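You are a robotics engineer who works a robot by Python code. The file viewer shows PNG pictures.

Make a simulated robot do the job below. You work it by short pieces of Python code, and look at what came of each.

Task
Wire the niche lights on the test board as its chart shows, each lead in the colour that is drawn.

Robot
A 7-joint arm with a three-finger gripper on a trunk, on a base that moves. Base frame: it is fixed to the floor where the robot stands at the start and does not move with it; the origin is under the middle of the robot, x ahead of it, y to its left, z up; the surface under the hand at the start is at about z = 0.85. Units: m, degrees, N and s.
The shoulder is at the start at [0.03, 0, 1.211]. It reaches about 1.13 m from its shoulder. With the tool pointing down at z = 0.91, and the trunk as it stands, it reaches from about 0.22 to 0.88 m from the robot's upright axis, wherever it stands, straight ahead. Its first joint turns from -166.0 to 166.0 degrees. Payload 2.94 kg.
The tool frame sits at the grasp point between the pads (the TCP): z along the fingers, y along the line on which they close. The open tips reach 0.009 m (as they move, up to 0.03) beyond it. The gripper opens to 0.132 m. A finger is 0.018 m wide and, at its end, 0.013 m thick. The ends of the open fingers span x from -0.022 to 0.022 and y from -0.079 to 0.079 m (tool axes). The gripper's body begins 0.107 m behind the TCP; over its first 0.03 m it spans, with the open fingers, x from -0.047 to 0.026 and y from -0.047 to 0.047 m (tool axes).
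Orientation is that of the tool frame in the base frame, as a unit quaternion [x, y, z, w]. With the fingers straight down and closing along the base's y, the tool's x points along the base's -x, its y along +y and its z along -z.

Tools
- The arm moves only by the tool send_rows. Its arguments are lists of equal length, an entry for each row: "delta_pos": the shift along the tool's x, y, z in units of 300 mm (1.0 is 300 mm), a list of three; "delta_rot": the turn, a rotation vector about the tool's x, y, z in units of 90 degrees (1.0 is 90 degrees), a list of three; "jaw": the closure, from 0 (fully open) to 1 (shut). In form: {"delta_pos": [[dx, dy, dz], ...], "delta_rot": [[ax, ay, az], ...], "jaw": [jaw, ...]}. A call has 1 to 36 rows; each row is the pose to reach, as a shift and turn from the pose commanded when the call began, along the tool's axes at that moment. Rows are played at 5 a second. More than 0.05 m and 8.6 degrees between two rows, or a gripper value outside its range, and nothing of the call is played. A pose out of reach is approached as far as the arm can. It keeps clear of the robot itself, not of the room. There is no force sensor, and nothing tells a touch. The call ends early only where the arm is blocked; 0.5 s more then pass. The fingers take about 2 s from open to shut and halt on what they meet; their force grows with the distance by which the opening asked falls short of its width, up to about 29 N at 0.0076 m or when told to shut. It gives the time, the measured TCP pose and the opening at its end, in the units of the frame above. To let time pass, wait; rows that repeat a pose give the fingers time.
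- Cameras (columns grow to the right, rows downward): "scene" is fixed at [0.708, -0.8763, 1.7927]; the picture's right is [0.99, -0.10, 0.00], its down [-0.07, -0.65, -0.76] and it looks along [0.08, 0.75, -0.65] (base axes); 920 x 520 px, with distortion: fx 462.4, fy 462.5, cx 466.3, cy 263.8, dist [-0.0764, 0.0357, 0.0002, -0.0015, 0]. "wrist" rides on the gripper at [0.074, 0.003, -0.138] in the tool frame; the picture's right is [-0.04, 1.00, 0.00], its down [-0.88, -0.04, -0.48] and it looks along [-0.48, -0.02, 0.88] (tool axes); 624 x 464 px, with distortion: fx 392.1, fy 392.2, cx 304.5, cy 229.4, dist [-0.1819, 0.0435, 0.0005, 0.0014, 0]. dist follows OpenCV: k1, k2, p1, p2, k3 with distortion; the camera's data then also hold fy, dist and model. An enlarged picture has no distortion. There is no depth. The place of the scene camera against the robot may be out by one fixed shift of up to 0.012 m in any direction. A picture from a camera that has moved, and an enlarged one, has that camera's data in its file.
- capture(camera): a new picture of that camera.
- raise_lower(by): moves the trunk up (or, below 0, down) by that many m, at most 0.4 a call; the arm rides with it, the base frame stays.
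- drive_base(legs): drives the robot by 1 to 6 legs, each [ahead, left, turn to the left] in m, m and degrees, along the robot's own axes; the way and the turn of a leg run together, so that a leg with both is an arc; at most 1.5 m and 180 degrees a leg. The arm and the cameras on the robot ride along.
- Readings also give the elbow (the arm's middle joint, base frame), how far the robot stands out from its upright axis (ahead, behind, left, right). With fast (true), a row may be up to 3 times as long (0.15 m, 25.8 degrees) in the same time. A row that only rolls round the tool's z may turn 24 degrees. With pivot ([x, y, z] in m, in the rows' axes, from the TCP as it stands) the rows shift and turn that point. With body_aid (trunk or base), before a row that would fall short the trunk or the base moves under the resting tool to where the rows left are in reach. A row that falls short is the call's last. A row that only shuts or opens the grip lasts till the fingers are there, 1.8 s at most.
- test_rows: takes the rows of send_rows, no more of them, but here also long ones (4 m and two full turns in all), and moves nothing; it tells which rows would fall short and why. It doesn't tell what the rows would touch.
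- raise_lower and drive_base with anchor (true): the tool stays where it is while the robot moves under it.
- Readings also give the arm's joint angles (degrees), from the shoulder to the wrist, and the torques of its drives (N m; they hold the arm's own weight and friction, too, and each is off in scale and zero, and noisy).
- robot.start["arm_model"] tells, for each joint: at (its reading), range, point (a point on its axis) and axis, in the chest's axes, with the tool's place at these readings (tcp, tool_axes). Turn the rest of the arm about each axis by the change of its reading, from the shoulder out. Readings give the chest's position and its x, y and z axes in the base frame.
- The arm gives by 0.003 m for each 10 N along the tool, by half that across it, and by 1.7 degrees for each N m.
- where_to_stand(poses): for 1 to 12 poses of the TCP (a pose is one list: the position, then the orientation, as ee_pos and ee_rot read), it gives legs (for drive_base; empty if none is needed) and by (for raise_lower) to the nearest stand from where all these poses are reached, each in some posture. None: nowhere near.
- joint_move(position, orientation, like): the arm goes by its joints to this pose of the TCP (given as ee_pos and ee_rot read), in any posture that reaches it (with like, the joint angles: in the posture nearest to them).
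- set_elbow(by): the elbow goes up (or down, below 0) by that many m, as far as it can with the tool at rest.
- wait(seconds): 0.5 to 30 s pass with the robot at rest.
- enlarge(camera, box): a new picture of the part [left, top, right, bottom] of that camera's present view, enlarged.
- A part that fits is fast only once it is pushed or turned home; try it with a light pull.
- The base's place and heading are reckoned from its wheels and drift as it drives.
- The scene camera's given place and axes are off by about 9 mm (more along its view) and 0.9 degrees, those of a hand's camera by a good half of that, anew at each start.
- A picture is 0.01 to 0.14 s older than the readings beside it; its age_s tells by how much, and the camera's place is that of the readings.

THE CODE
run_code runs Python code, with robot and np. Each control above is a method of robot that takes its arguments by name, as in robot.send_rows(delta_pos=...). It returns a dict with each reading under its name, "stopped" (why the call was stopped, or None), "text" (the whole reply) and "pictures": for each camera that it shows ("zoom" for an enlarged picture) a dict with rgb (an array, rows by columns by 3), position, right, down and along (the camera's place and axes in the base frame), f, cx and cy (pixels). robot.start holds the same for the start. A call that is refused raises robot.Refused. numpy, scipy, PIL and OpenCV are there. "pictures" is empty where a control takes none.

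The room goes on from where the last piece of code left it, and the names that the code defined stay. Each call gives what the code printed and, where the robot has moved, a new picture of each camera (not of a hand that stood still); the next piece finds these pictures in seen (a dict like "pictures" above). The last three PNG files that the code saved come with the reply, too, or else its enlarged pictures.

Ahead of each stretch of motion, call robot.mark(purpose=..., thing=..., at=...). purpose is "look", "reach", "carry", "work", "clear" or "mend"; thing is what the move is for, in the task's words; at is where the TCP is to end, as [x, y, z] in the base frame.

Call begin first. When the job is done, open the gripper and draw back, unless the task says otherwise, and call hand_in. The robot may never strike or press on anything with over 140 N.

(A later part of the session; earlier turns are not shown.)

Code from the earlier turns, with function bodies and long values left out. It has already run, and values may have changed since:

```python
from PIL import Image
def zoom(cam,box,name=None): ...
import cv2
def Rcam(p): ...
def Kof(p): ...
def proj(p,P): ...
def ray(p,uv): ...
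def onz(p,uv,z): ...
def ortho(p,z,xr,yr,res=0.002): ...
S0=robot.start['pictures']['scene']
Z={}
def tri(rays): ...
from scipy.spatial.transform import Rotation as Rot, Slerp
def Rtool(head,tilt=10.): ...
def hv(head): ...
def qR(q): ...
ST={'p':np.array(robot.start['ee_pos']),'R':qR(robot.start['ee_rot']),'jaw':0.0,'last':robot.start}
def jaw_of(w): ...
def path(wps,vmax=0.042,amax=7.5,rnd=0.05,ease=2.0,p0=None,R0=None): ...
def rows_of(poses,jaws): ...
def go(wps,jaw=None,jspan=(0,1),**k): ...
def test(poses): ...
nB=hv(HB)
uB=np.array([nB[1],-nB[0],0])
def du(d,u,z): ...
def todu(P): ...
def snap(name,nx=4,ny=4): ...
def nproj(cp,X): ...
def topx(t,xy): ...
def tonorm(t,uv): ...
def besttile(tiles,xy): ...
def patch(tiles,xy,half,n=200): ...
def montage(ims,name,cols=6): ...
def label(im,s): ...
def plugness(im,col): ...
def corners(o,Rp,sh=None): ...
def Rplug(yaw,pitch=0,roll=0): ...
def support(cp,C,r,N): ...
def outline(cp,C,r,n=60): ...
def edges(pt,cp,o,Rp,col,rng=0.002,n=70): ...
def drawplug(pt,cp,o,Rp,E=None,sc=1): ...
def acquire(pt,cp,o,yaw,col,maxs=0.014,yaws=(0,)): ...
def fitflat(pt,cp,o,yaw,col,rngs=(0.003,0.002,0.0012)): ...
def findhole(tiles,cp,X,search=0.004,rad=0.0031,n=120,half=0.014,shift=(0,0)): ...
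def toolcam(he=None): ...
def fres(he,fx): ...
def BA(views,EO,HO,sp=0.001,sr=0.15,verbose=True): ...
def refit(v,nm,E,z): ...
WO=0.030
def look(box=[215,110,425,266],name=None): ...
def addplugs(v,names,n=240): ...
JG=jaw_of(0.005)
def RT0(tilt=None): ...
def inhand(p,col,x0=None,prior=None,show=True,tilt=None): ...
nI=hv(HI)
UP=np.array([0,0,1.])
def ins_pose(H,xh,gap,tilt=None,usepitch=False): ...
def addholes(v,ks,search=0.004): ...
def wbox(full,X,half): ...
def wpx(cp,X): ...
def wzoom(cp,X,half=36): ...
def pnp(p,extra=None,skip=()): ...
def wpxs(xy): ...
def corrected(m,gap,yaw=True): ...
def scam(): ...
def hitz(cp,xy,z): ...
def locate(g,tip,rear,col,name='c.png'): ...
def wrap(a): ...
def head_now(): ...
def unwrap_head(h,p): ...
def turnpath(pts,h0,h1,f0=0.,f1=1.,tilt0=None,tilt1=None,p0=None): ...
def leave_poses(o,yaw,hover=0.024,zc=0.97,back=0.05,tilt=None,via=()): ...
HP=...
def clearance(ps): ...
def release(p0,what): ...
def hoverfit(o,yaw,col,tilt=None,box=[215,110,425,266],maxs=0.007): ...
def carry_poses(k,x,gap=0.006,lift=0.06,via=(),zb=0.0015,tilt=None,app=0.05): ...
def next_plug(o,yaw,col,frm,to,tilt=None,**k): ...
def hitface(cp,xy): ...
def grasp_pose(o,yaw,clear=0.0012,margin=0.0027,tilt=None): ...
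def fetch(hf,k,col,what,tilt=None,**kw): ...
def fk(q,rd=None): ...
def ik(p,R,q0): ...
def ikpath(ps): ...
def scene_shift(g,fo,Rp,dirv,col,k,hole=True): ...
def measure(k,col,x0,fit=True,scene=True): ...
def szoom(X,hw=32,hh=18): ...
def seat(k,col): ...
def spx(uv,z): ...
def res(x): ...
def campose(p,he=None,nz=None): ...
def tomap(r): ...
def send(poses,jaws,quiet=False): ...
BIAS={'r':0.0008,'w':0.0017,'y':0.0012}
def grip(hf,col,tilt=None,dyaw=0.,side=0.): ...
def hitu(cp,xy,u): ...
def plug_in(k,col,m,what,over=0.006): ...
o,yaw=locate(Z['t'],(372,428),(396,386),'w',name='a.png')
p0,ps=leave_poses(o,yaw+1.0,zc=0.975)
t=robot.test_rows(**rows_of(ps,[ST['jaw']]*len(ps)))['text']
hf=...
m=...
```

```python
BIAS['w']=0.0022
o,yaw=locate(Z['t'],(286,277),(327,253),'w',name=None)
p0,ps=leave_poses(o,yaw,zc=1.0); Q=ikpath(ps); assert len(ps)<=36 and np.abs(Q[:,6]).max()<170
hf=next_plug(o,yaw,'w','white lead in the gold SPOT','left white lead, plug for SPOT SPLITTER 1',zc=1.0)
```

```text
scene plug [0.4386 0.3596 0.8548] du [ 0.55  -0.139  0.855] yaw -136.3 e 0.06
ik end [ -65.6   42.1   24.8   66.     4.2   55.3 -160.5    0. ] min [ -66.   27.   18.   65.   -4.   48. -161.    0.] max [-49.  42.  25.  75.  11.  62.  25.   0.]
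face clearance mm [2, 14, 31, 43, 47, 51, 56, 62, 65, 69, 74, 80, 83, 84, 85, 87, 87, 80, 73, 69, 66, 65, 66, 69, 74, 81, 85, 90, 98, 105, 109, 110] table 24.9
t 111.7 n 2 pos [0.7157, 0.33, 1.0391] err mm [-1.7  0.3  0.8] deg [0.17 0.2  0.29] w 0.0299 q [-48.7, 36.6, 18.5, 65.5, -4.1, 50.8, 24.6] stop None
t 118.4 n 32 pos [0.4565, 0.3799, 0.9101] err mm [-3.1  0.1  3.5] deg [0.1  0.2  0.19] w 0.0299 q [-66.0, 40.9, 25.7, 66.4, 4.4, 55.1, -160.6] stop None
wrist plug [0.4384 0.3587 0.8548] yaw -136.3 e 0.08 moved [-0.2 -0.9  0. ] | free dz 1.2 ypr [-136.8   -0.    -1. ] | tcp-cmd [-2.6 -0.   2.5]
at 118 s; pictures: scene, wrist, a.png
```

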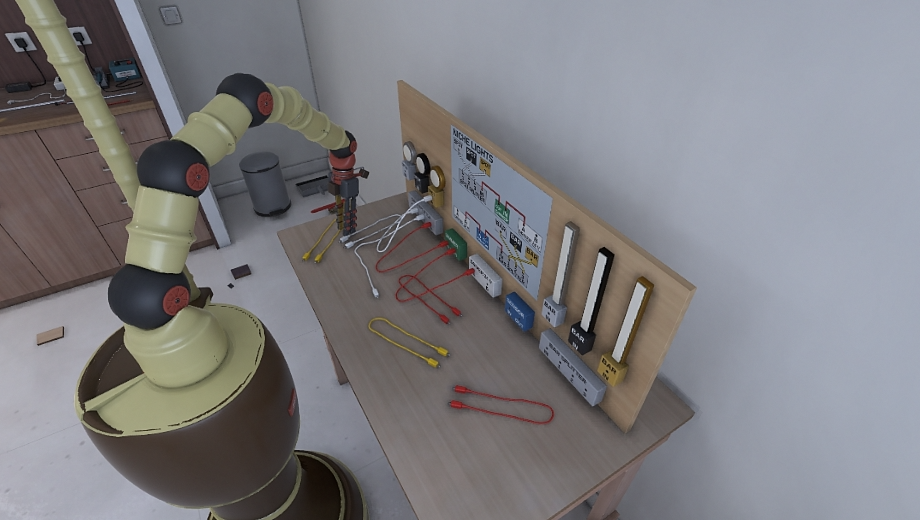

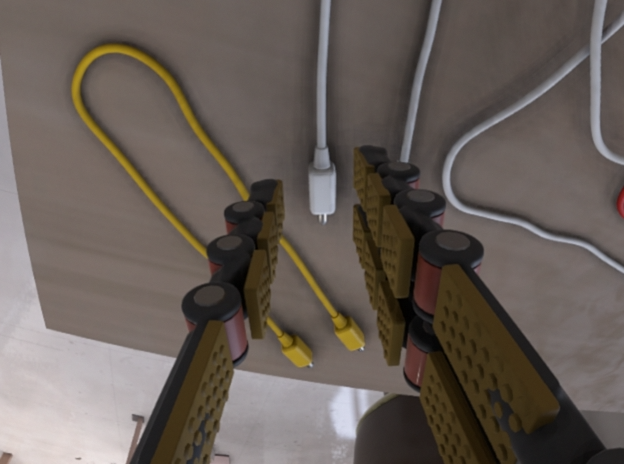

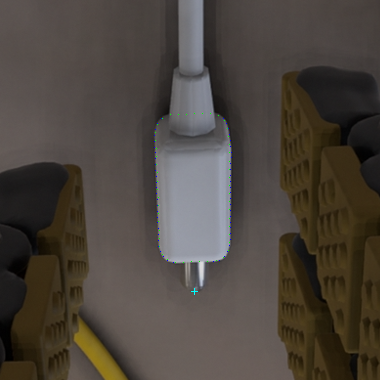

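```python
m=fetch(hf,'ss1','w','left white lead, plug for SPOT SPLITTER 1',lift=0.09,via=[du(0.63,-0.18,0.985)],app=0.045,zb=0.0015)
Z['t']=zoom('scene',[305,170,465,305],'c.png')
```

```text
t 119.9 n 3 pos [0.4601, 0.3789, 0.8821] err mm [-1.6  0.4  2.7] deg [0.05 0.3  0.1 ] w 0.0129 q [-65.7, 43.2, 26.3, 65.3, 4.5, 53.5, -161.0] stop None
inhand mm [ 28.19  -0.07 -25.22] ypr [-0.2 -0.5  1.6] sd [0.41 0.07 0.41] [0.2 1.2 0.6] n 86 rms 0.58
face clearance mm [109, 106, 103, 102, 98, 96, 97, 99, 103, 109, 115, 123, 129, 130, 127, 126, 124, 118, 111, 105, 100, 93, 87, 81, 75, 71, 66, 59, 28, 17] table 8.4
t 126.3 n 30 pos [0.6373, 0.4632, 0.9306] err mm [ 1.1 -0.4  2.2] deg [ 0.12  0.32 -0.01] w 0.0129 q [-59.6, 53.6, 16.5, 51.1, -6.0, 51.0, 37.6] stop None
pnp ['ss1'] [0.2 0.1 0.2] [ 0.01 -0.01  0.  ] res 0.0
scene: shift along ray 0.2 mm, quality 2.2, hole off [-0.2 -0.2]
inhand [ 29.4  -0.3 -26.9] [-1.1 -0.1  2. ] HOLE-TIP fwd,left,up [6.34 0.21 0.18] yaw err -0.2 pitch -0.3 tcp-cmd [ 0.1 -0.2  1.5]
at 126 s; pictures: scene, wrist, b.png, a.png, c.png
```

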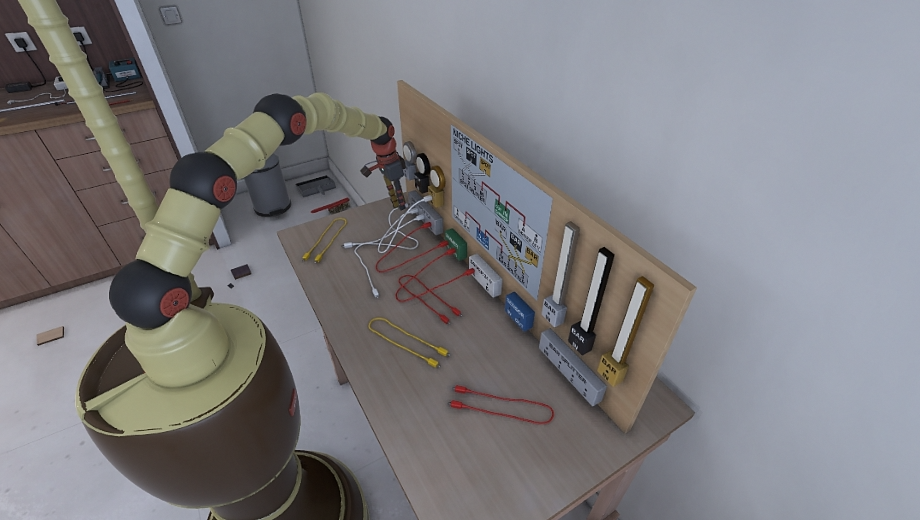

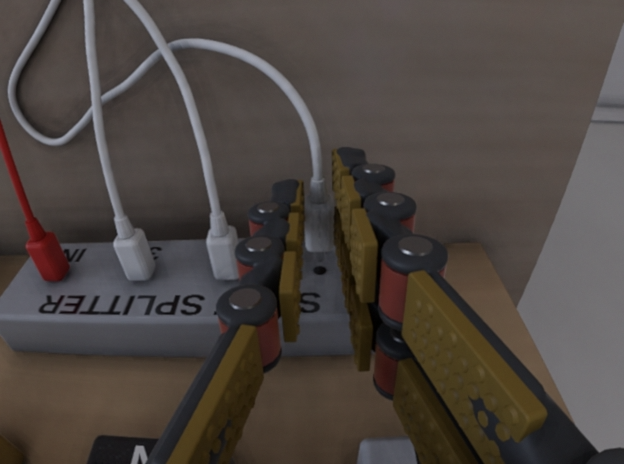

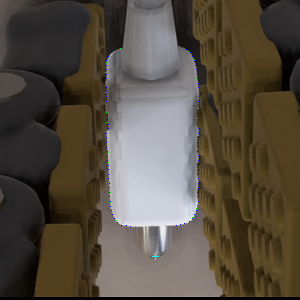

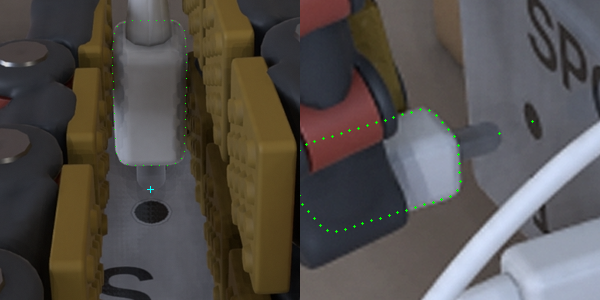

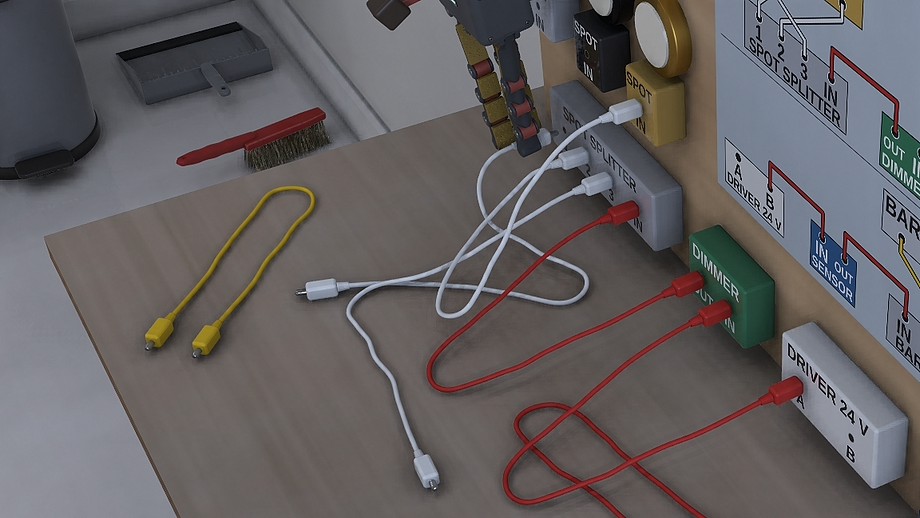

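```python
m2=plug_in('ss1','w',m,'left white lead, plug into SPOT SPLITTER 1')
Z['t']=zoom('scene',[325,185,455,305],'b.png')
```

```text
t 127.6 n 6 pos [0.6505, 0.4709, 0.9307] err mm [-5.3 -1.8  2.1] deg [-0.19  0.6  -0.1 ] w 0.0129 q [-58.8, 57.8, 14.0, 46.5, -5.4, 54.5, 36.3] stop None
push torques [3.12, -44.59, -29.09, -17.68, -1.32, -3.28, 0.05] lag mm 5.5
pnp [] [0. 0. 0.] [0. 0. 0.] res 0.0
inhand [ 29.2  -0.7 -26.8] [-2.4  0.   0. ] HOLE-TIP fwd,left,up [-9.8   0.08  0.6 ] yaw err -1.6 pitch -0.7 tcp-cmd [-4.8 -1.5  1.2]
t 128.3 n 2 pos [0.6502, 0.4707, 0.9302] err mm [1.7 1.3 1.6] deg [ 0.38  0.14 -0.08] w 0.0129 q [-59.0, 56.1, 15.1, 48.3, -6.0, 52.4, 36.9] stop None
pull 8.0 torques [-2.19, -40.26, -24.43, -12.25, 0.36, 0.38, 0.08]
pnp [] [0. 0. 0.] [0. 0. 0.] res 0.0
inhand [ 29.2  -0.6 -26.8] [-2.3  0.   0.2] HOLE-TIP fwd,left,up [-10.54   0.43  -0.05] yaw err -1.5 pitch 0.2 tcp-cmd [3.  1.5 1.3]
ss1 HOLDS
at 128 s; pictures: scene, wrist, a.png, b.png
```

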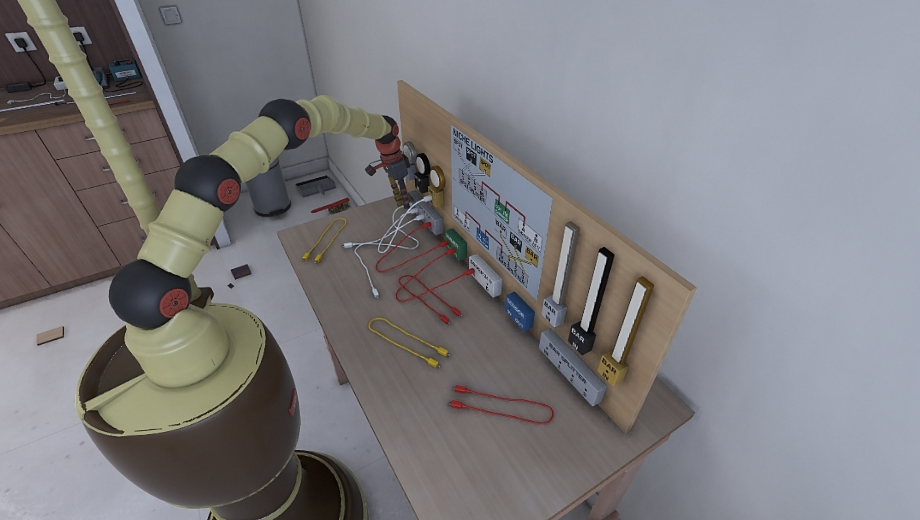

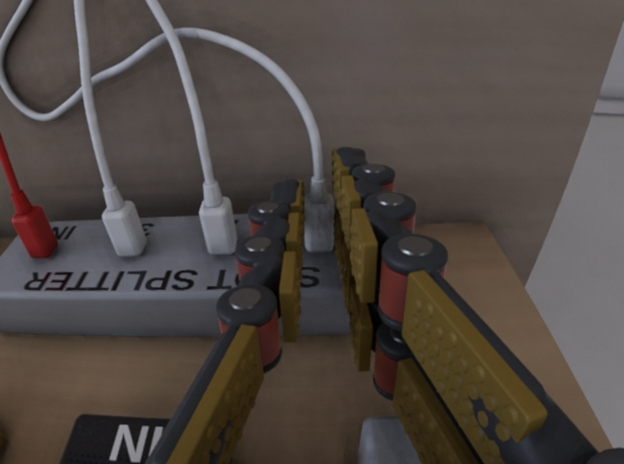

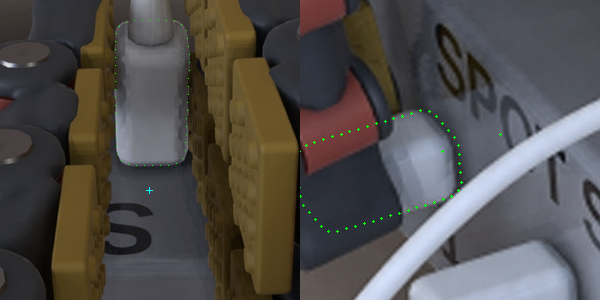

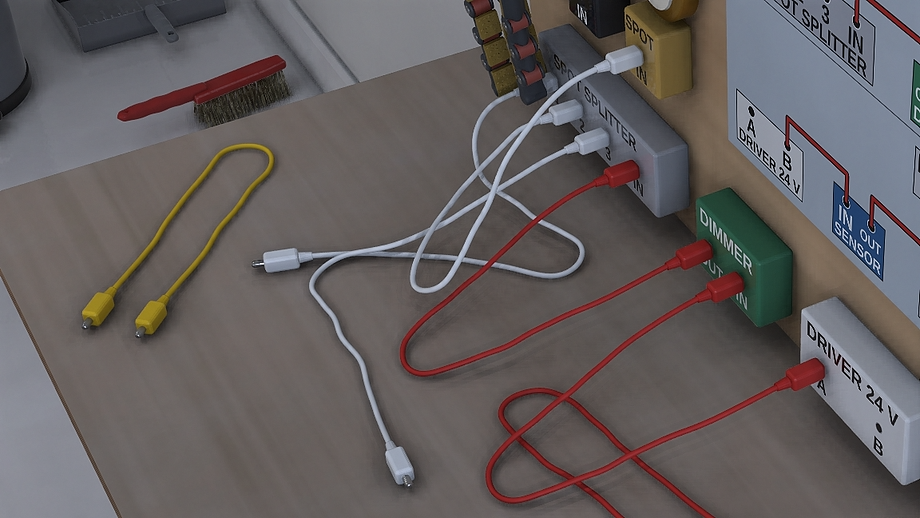

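```python
o1,y1=locate(Z['t'],(253,265),(302,257),'w',name=None)
o2,y2=locate(Z['t'],(409,486),(392,447),'w',name=None)
def topview(o,yaw,name='a.png',half=0.09,tilt=None,w=None):
    g=szoom(o-hv(yaw)*0.02,56,32); n=400; s=(np.arange(n)-n/2)*2*half/n; A,B=np.meshgrid(-s,-s,indexing='ij'); h=hv(yaw); l=hv(yaw+90); c=o-h*0.02
    X=c+A[...,None]*h+B[...,None]*l; X[...,2]=0.851; uv=topx(g,nproj(scam(),X.reshape(-1,3))[0]).astype(np.float32).reshape(n,n,2)
    im=cv2.remap(g['rgb'],uv[...,0],uv[...,1],cv2.INTER_CUBIC); w=WO if w is None else w
    px=lambda a,b:(int(n/2-b/(2*half)*n),int(n/2-(a+0.02)/(2*half)*n))
    for a0,a1,b0,b1 in [(-0.0027,-0.0207,w/2,w/2+0.013),(-0.0287,-0.0467,w/2,w/2+0.013),(-0.0157,-0.0337,-w/2,-w/2-0.013)]: cv2.rectangle(im,px(a0,b0),px(a1,b1),(0,255,0),1)
    if name: Image.fromarray(im).save(name)
    return im
montage([topview(o1,y1,None),topview(o2,y2,None)],'a.png')
```

```text
scene plug [0.4512 0.3309 0.8548] du [ 0.549 -0.107  0.855] yaw -172.5 e 0.03
scene plug [0.5644 0.0883 0.8548] du [0.548 0.16  0.855] yaw -70.5 e 0.05
at 128 s; pictures: a.png
```

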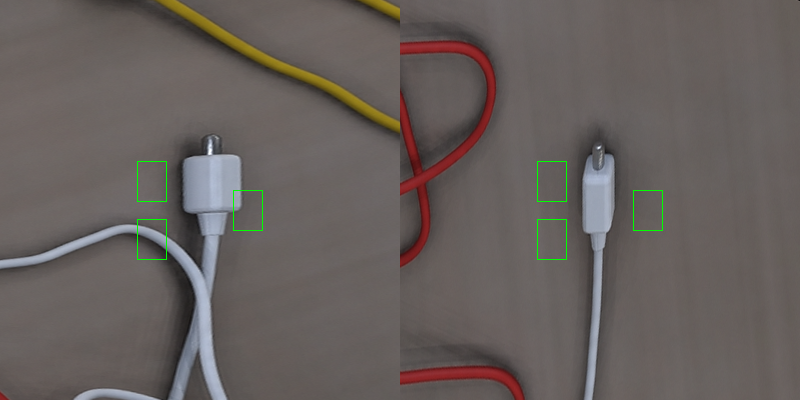

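```python
hf=next_plug(o2,y2,'w','left white lead in SPOT SPLITTER 1','white lead from socket 3, plug for the silver SPOT',zc=1.0,back=0.10,via=[du(0.57,-0.04,1.01)])
```

```text
face clearance mm [5, 25, 59, 93, 114, 133, 153, 173, 192, 201, 203, 205, 206, 202, 200, 203, 206, 206] table 24.9
t 129.4 n 2 pos [0.6484, 0.4704, 0.9305] err mm [-1.9  0.2  1.9] deg [-0.21  0.13 -0.01] w 0.0301 q [-59.1, 56.5, 14.8, 47.9, -6.2, 53.3, 37.0] stop None
t 133.5 n 18 pos [0.5539, 0.1156, 0.9098] err mm [-0.8 -0.1  3.2] deg [0.25 0.12 0.03] w 0.0301 q [-49.0, 16.4, 39.7, 94.3, -13.6, 34.4, 131.3] stop None
wrist plug [0.5648 0.0864 0.8548] yaw -70.3 e 0.10 moved [ 0.4 -1.8  0. ] | free dz 1.5 ypr [-70.6  -0.3   0. ] | tcp-cmd [-0.5 -0.5  1.7]
at 133 s; pictures: scene, wrist, a.png
```

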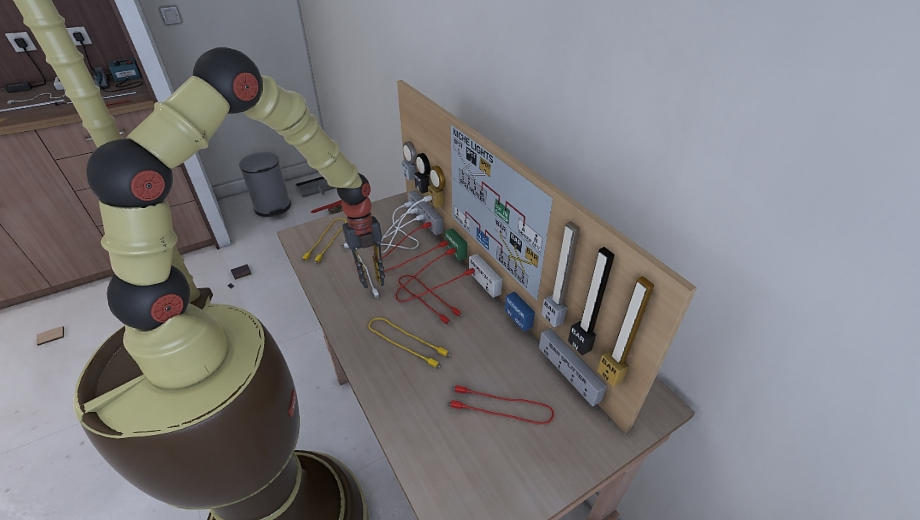

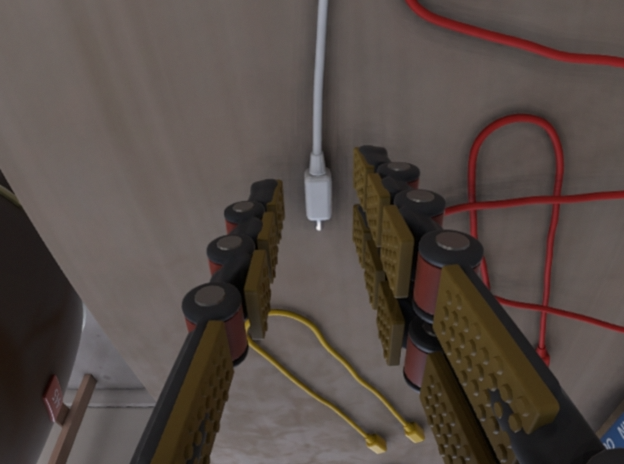

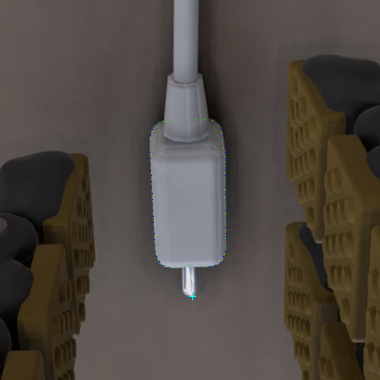

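```python
def fetch(hf,k,col,what,tilt=None,dyaw=0.,side=0.,**kw):
    xh=grip(hf,col,tilt=tilt,dyaw=dyaw,side=side)
    ps=carry_poses(k,xh,tilt=tilt,**kw); clearance(ps); Q=ikpath(ps)
    assert Q[:,7].max()<0.5 and np.abs(Q[:,6]).max()<172
    robot.mark(purpose='carry',thing=what,at=ps[-1][0].tolist())
    send(ps,[JG]*len(ps))
    return measure(k,col,xh)
m=fetch(hf,'spS','w','white lead from socket 3, plug for the silver SPOT',lift=0.13,via=[du(0.59,0.0,1.16),du(0.66,-0.16,1.13)],app=0.04,zb=0.0015)
Z['t']=zoom('scene',[305,150,465,305],'c.png')
```

```text
t 135.3 n 3 pos [0.5549, 0.1137, 0.8833] err mm [-0.8 -0.2  3.2] deg [-0.    0.16 -0.13] w 0.0134 q [-48.8, 20.1, 38.4, 95.0, -14.8, 31.6, 132.4] stop None
inhand mm [ 26.55  -0.2  -26.4 ] ypr [-0.7 -0.3  1.4] sd [0.35 0.06 0.36] [0.2 1.2 0.6] n 86 rms 0.59
face clearance mm [206, 207, 208, 208, 203, 198, 193, 189, 182, 168, 154, 140, 125, 104, 81, 55, 26, 16] table 8.6
ik end [-61.4  55.1   8.6  45.2  -5.8  63.8  37.8   0. ] min [-66.  10.   9.  45. -15.  32.  38.   0.] max [-48.  55.  38.  98.  -6.  64. 132.   0.]
t 139.4 n 18 pos [0.6211, 0.4966, 1.0428] err mm [-1.9  0.6  3.4] deg [0.1  0.19 0.01] w 0.0134 q [-61.6, 52.9, 10.1, 46.1, -5.6, 63.1, 37.9] stop None
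pnp ['spK', 'spS'] [-1.   0.4  1.3] [ 0.04 -0.   -0.03] res 0.3
scene: shift along ray 0.6 mm, quality 3.9, hole off [-0.2 -0.1]
inhand [ 28.1  -0.4 -28.4] [-1.5 -0.1  0.8] HOLE-TIP fwd,left,up [ 7.02 -0.99 -1.06] yaw err -0.2 pitch -0.2 tcp-cmd [-1.4  0.5  3. ]
at 140 s; pictures: scene, wrist, b.png, a.png, c.png
```

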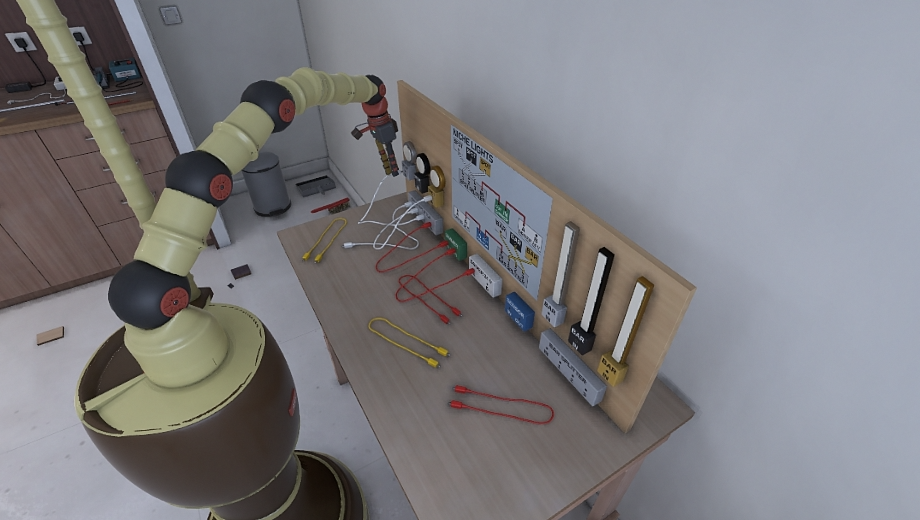

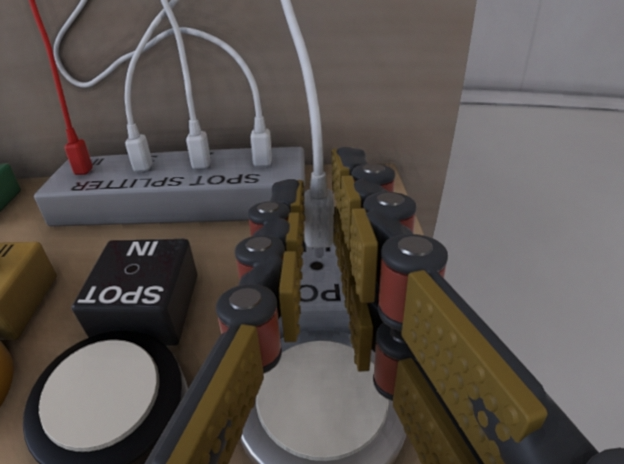

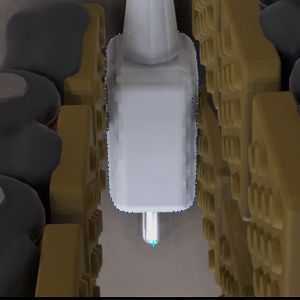

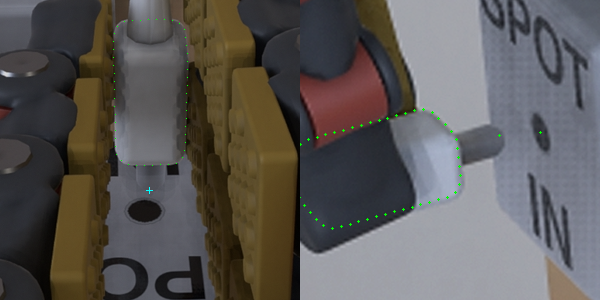

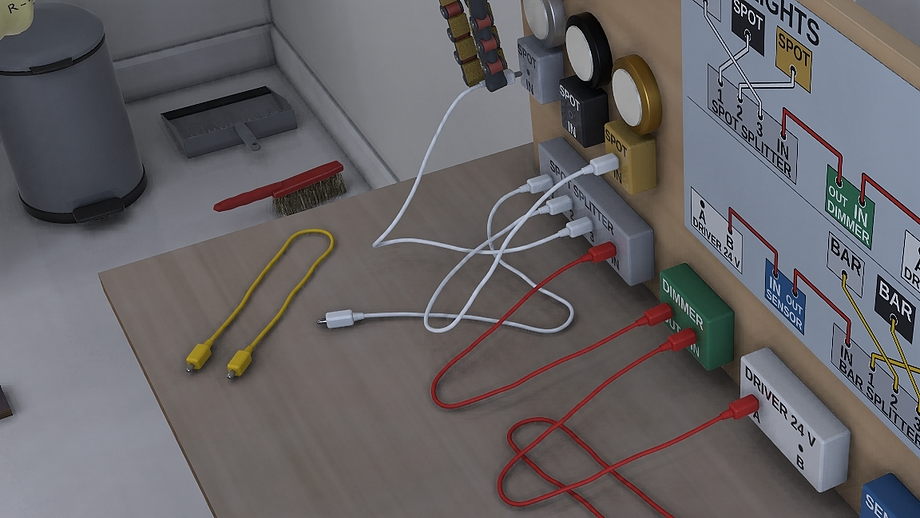

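```python
m['e'][1]*=0.7
m2=plug_in('spS','w',m,'white lead, plug into the silver SPOT',over=0.0065)
Z['t']=zoom('scene',[305,150,465,305],'b.png')
```

```text
t 140.9 n 6 pos [0.6369, 0.5028, 1.0422] err mm [-7.1 -2.1  3.9] deg [-0.31  0.92 -0.22] w 0.0134 q [-60.6, 58.2, 7.2, 40.4, -4.7, 67.3, 36.2] stop None
push torques [5.98, -44.0, -28.14, -17.38, -2.36, -3.87, 0.1] lag mm 7.3
pnp ['spK'] [ 0.4 -0.5  0.5] [-0.02 -0.04 -0.01] res 0.0
inhand [ 27.5  -0.7 -28.3] [-3.3  0.1  1.3] HOLE-TIP fwd,left,up [-9.12  1.1   0.64] yaw err -2.1 pitch -0.9 tcp-cmd [-6.2 -2.2  2.9]
t 141.5 n 2 pos [0.6366, 0.5025, 1.0418] err mm [0.1 1.1 3.5] deg [ 0.23  0.57 -0.06] w 0.0134 q [-60.8, 56.5, 8.2, 42.2, -5.1, 65.4, 36.6] stop None
pull 8.3 torques [2.66, -39.61, -24.67, -13.69, -0.81, -0.37, 0.09]
pnp ['spK'] [ 0.   0.5 -0.1] [0.02 0.   0.02] res 0.0
inhand [ 27.6  -0.8 -28.3] [-3.1  0.2 -0.8] HOLE-TIP fwd,left,up [-8.45  0.82 -0.02] yaw err -1.6 pitch -0.1 tcp-cmd [0.2 0.8 3.1]
spS HOLDS
at 141 s; pictures: scene, wrist, a.png, b.png
```

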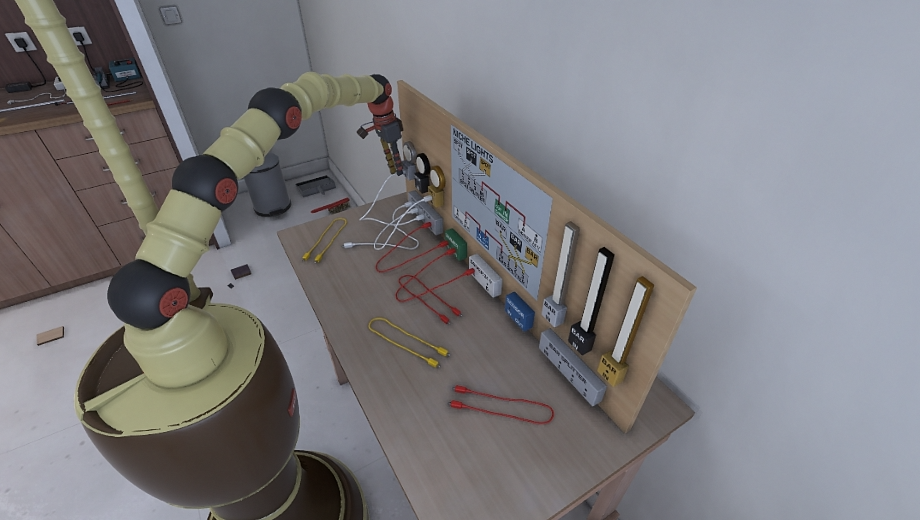

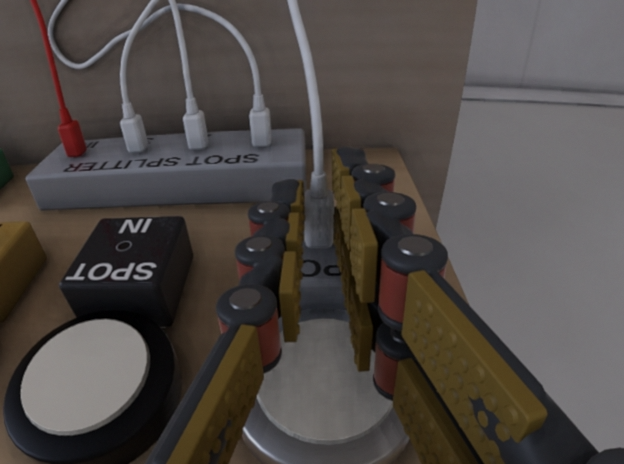

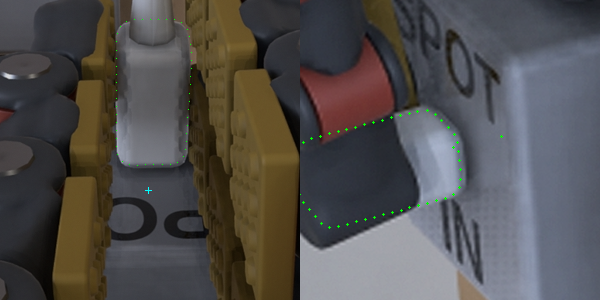

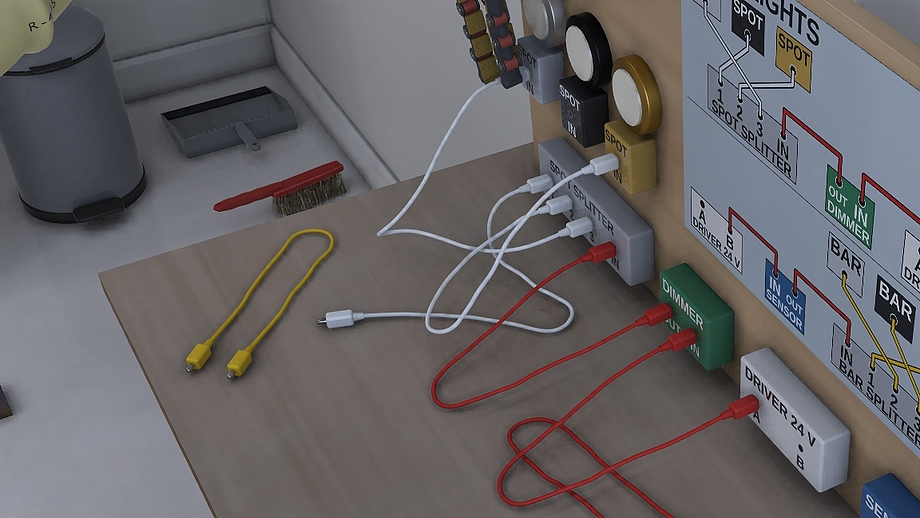

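```python
o1,y1=locate(Z['t'],(319,322),(358,316),'w',name=None)
hf=next_plug(o1,y1,'w','white lead in the silver SPOT','white lead from socket 1, plug for the black SPOT',zc=1.0,back=0.08)
montage([seat(k,'w') for k in ['spS','spG','ss1','ss2']],'b.png')
```

```text
scene plug [0.451  0.3312 0.8548] du [ 0.549 -0.108  0.855] yaw -173.5 e 0.04
face clearance mm [2, 11, 21, 31, 43, 54, 64, 72, 78, 83, 89, 96, 101, 102, 105, 108, 109, 103, 98, 95, 93, 92, 92, 97, 105, 109, 110] table 24.9
t 142.8 n 2 pos [0.6379, 0.5014, 1.0408] err mm [-0.4 -0.8  2.5] deg [ 0.15  0.44 -0.07] w 0.0299 q [-60.7, 56.3, 8.3, 42.3, -5.1, 65.3, 36.6] stop None
t 148.5 n 27 pos [0.4767, 0.3335, 0.9096] err mm [-3.2 -1.   3. ] deg [-0.08  0.42 -0.08] w 0.0299 q [-60.8, 33.9, 29.7, 74.6, 10.5, 47.5, -133.1] stop None
wrist plug [0.4495 0.3299 0.8548] yaw -173.3 e 0.18 moved [-1.5 -1.3  0. ] | free dz 2.3 ypr [-173.7    0.1   -1.7] | tcp-cmd [-2.9 -2.5  4.1]
spS gap mm -0.02 side,up [0.14 0.22] ypr [-0.   0.  -1.1]
spG gap mm 0.26 side,up [-0.07 -0.09] ypr [-0.2 -0.1  3.4]
ss1 gap mm 0.03 side,up [0.01 0.02] ypr [-1.1 -1.3  3.9]
ss2 gap mm 0.08 side,up [0.03 0.05] ypr [-1.  -1.4  4.4]
at 149 s; pictures: scene, wrist, a.png, b.png
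```

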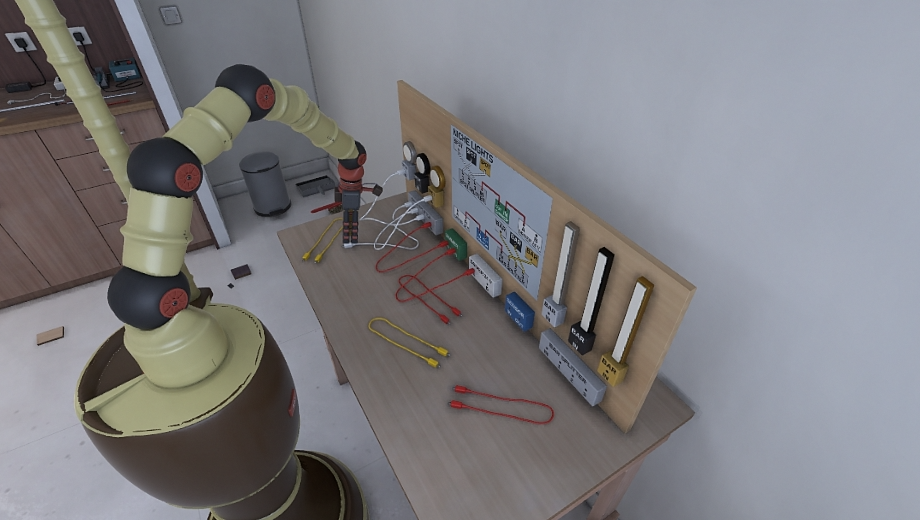

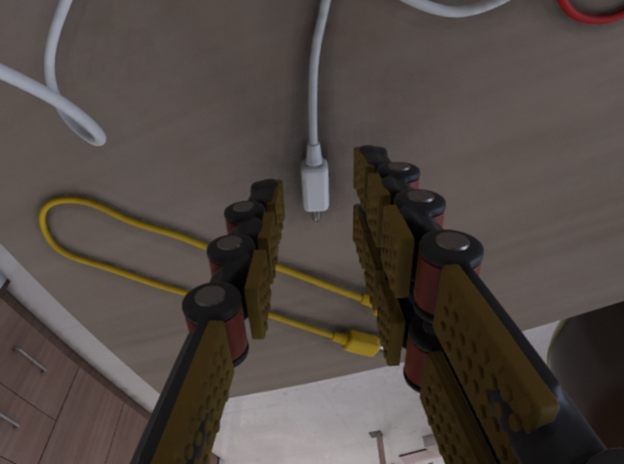

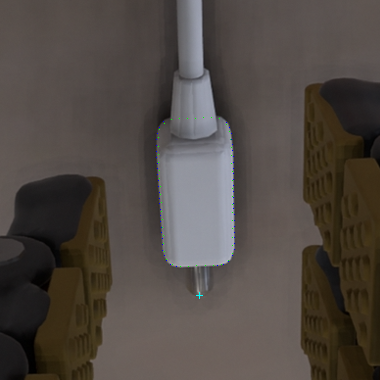

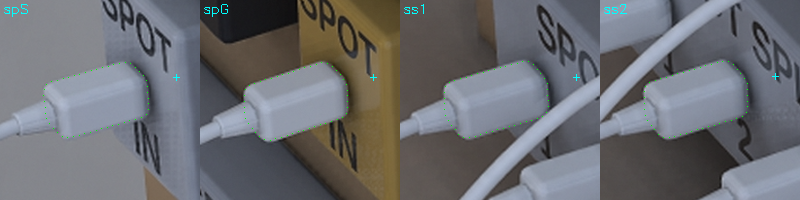

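```python
m=fetch(hf,'spK','w','white lead from socket 1, plug for the black SPOT',lift=0.11,via=[du(0.62,-0.10,1.06)],app=0.04,zb=0.002)
Z['t']=zoom('scene',[305,150,465,305],'c.png')
```

```text
t 150.2 n 3 pos [0.4782, 0.3354, 0.8826] err mm [-3.3 -0.4  3.8] deg [-0.19  0.3  -0.27] w 0.0131 q [-60.8, 37.5, 28.5, 74.3, 10.7, 45.5, -133.5] stop None
inhand mm [ 27.81  -0.73 -25.47] ypr [-2.5 -0.1 -1.3] sd [0.46 0.05 0.48] [0.2 1.2 0.6] n 85 rms 0.58
face clearance mm [108, 109, 111, 115, 121, 129, 138, 149, 152, 153, 154, 156, 153, 147, 139, 131, 120, 108, 96, 86, 75, 66, 57, 27, 16] table 7.6
ik end [-55.4  43.3  14.6  59.5  -5.   54.6  30.5   0. ] min [ -60.   24.   15.   60.   -6.   44. -134.    0.] max [-55.  43.  28.  82.  13.  55.  33.   0.]
t 156.2 n 25 pos [0.6637, 0.409, 1.041] err mm [1.9 0.1 3.1] deg [0.1  0.04 0.17] w 0.0131 q [-55.7, 41.8, 15.4, 60.0, -5.0, 54.4, 30.5] stop None
pnp ['spK'] [-0.   0.4  0.2] [ 0.02 -0.    0.01] res 0.0
scene: shift along ray -1.0 mm, quality 1.8, hole off [-0.2 -0.1]
inhand [ 28.4  -0.7 -26.2] [-2.5 -0.  -0.9] HOLE-TIP fwd,left,up [ 5.54  0.55 -0.47] yaw err 0.7 pitch -0.1 tcp-cmd [ 1.7 -0.1  1.7]
at 156 s; pictures: scene, wrist, b.png, a.png, c.png
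```

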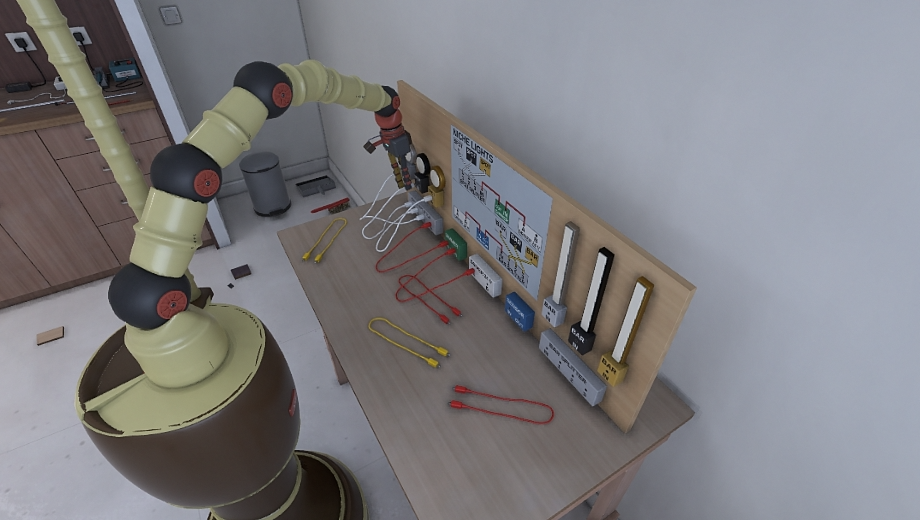

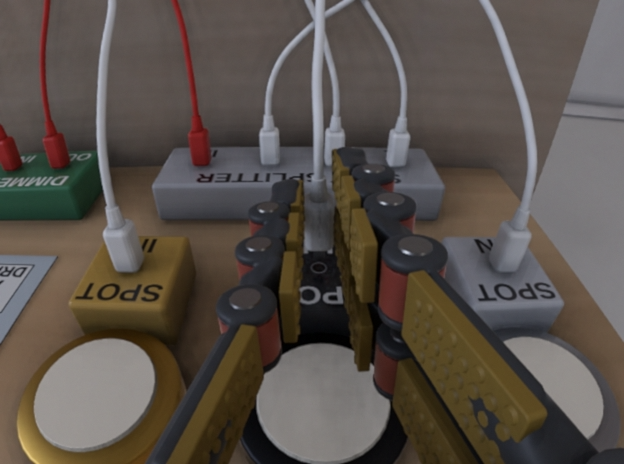

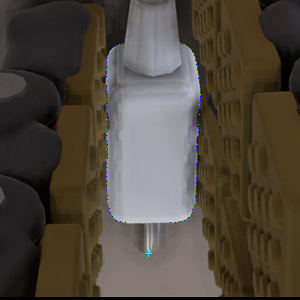

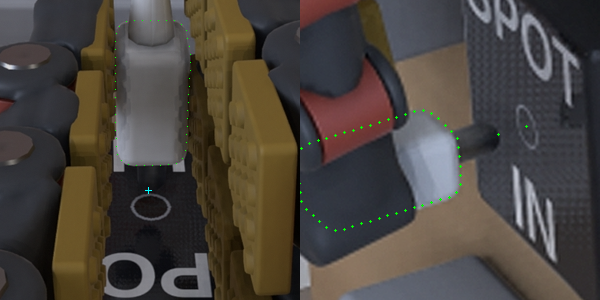

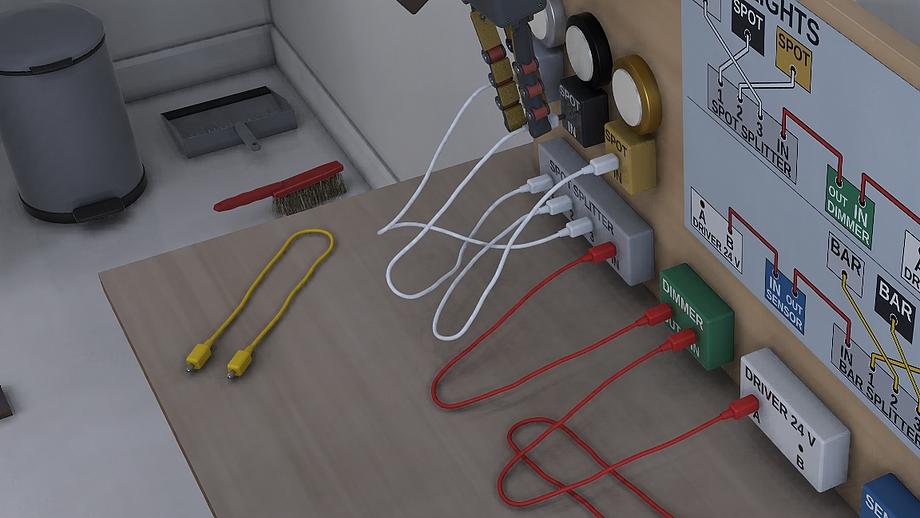

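```python
m2=plug_in('spK','w',m,'white lead, plug into the black SPOT',over=0.0065)
Z['t']=zoom('scene',[0,250,330,520],'b.png')
```

```text
t 157.7 n 6 pos [0.676, 0.415, 1.0395] err mm [-4.8 -3.8  2. ] deg [-0.46  0.75 -0.14] w 0.0131 q [-55.1, 46.1, 13.3, 55.2, -4.6, 58.1, 30.4] stop None
push torques [2.64, -40.94, -28.22, -18.58, -0.98, -3.85, -0.12] lag mm 5.9
pnp [] [0. 0. 0.] [0. 0. 0.] res 0.0
inhand [ 28.8  -0.9 -26.2] [-3.   0.2 -1.1] HOLE-TIP fwd,left,up [-9.69  0.93  0.  ] yaw err -0.9 pitch -0.6 tcp-cmd [-3.8 -2.9  2.2]
t 158.5 n 2 pos [0.6756, 0.4145, 1.039] err mm [ 2.3 -0.8  1.5] deg [ 0.2  -0.04 -0.09] w 0.0131 q [-55.3, 44.1, 14.4, 57.4, -5.1, 55.7, 30.9] stop None
pull 8.3 torques [-3.89, -40.64, -24.71, -12.16, 0.68, 0.8, 0.0]
pnp [] [0. 0. 0.] [0. 0. 0.] res 0.0
inhand [ 28.7  -0.9 -26.2] [-3.1  0.2 -1.3] HOLE-TIP fwd,left,up [-9.63 -0.19 -0.57] yaw err -0.8 pitch 0.3 tcp-cmd [2.9 1.2 2.1]
spK HOLDS
at 159 s; pictures: scene, wrist, a.png, b.png
```

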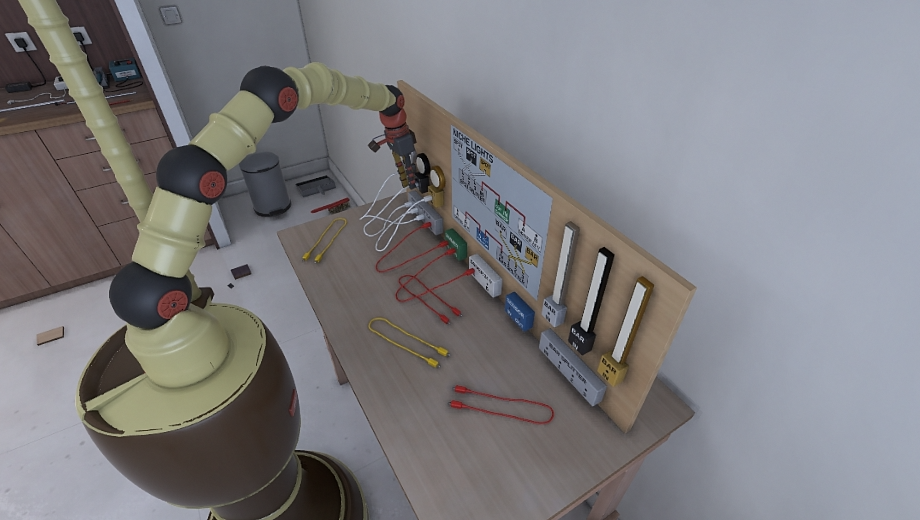

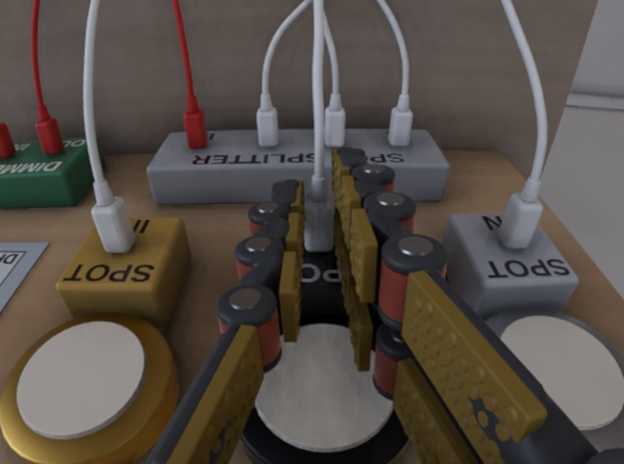

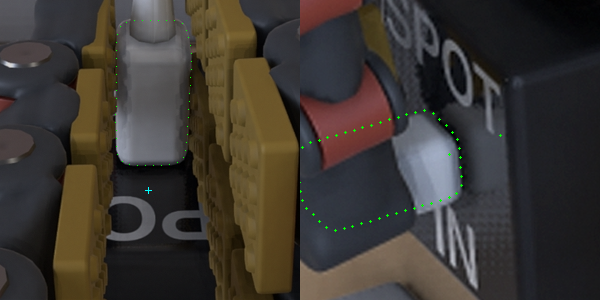

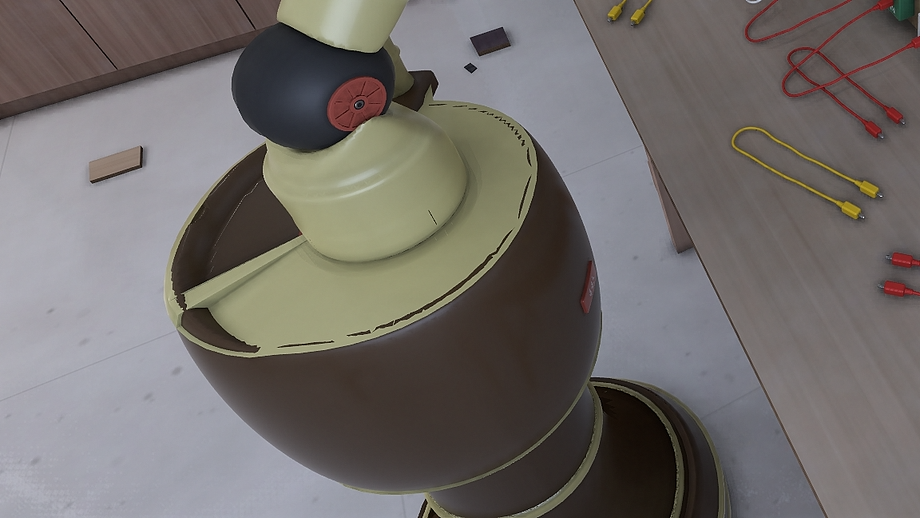

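```python
a=zoom('scene',[0,50,150,135],'a.png')
b=zoom('scene',[0,75,70,115],'b.png')
c=zoom('scene',[600,340,720,450],'c.png')
```

```text
at 159 s; pictures: a.png, b.png, c.png
```

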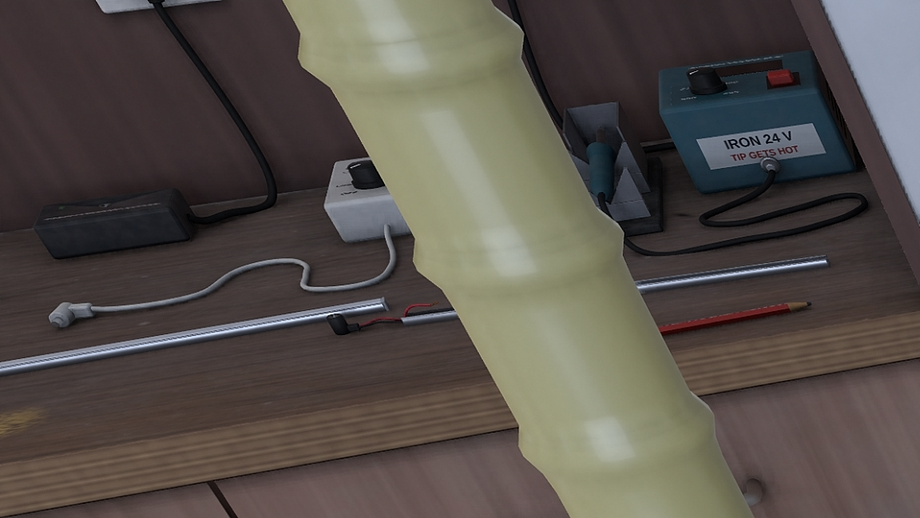

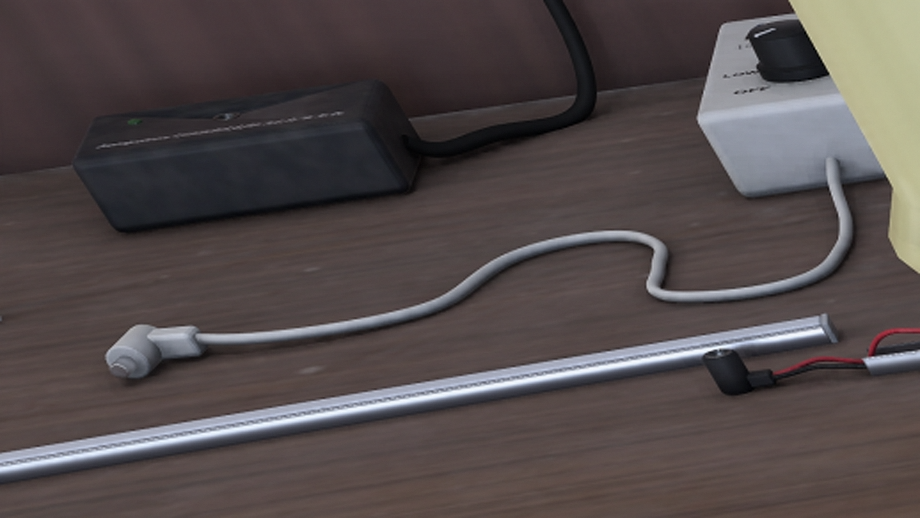

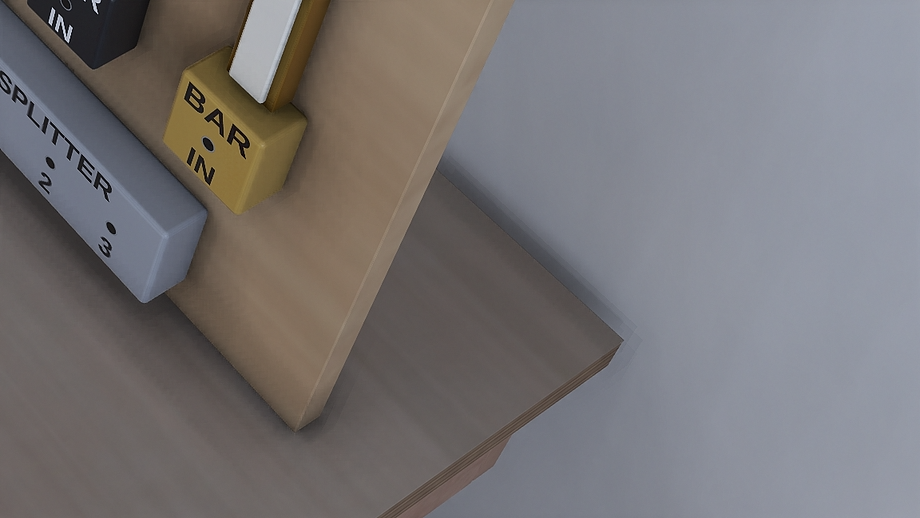

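```python
def hitd(cp,xy,d0):
    d=cp[1]@np.r_[xy,1]; return cp[0]+d*(d0-cp[0]@nB)/(d@nB)
def snorm(uv):
    d=ray(S0,[uv])[0]@Rcam(S0).T; return d[:2]/d[2]
for uv,d0 in [((398,81),0.85),((692,291),0.845),((697,287),0.863)]: print(todu(hitd(scam(),snorm(uv),d0)).round(3))
Rl=Rot.from_rotvec(uB*np.radians(28)).as_matrix()@Rtool(-62,-14)
print('tool z in d,u,z',todu(Rl[:,2]).round(2))
pl_=du(0.935,0.13,1.385); tc=toolcam(); print('camera',todu(pl_+Rl@tc[0]).round(3))
p0=ST['p']+nI*0.002
w=[(p0+UP*0.022-nI*0.006,ST['R']),(du(0.73,-0.05,1.2),Rtool(5,6)),(du(0.75,0.05,1.40),Rot.from_rotvec(uB*np.radians(15)).as_matrix()@Rtool(-35,-5)),(pl_,Rl)]
ps=path(w,p0=p0,rnd=0.06,ease=3); Q=ikpath(ps)
for p,R in ps:
    q=todu(p+HP@R.T); over=q[:,0]>0.81
    print(todu(p).round(3),'max d %.3f'%q[:,0].max(),'lowest past face', q[over,2].min().round(3) if over.any() else '-')
print(robot.test_rows(**rows_of(ps,[ST['jaw']]*len(ps)))['text'])
```

```text
[ 0.85  -0.252  1.288]
[0.845 0.841 1.287]
[0.863 0.838 1.284]
tool z in d,u,z [ 0.45 -0.24 -0.86]
camera [0.866 0.094 1.505]
ik end [-32.7  42.7  -0.4  38.6  11.1  70.4  90.4   0. ] min [-55.  25.  -0.  39.  -5.  57.  31.   0.] max [-33.  45.  14.  62.  11.  79.  90.   0.]
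[ 0.786 -0.089  1.044] max d 0.814 lowest past face 1.018
[ 0.781 -0.088  1.063] max d 0.808 lowest past face -
[ 0.769 -0.08   1.093] max d 0.799 lowest past face -
[ 0.756 -0.07   1.13 ] max d 0.789 lowest past face -
[ 0.743 -0.059  1.166] max d 0.779 lowest past face -
[ 0.736 -0.046  1.203] max d 0.774 lowest past face -
[ 0.734 -0.031  1.238] max d 0.773 lowest past face -
[ 0.737 -0.013  1.273] max d 0.778 lowest past face -
[0.741 0.004 1.308] max d 0.782 lowest past face -
[0.744 0.021 1.343] max d 0.787 lowest past face -
[0.752 0.039 1.373] max d 0.795 lowest past face -
[0.772 0.057 1.391] max d 0.815 lowest past face 1.371
[0.807 0.075 1.395] max d 0.850 lowest past face 1.376
[0.844 0.09  1.392] max d 0.887 lowest past face 1.352
[0.88  0.106 1.389] max d 0.924 lowest past face 1.347
[0.911 0.119 1.387] max d 0.954 lowest past face 1.344
[0.929 0.127 1.385] max d 0.972 lowest past face 1.342
[0.935 0.13  1.385] max d 0.978 lowest past face 1.341
every row is in reach
at 159 s; pictures: scene, wrist
```

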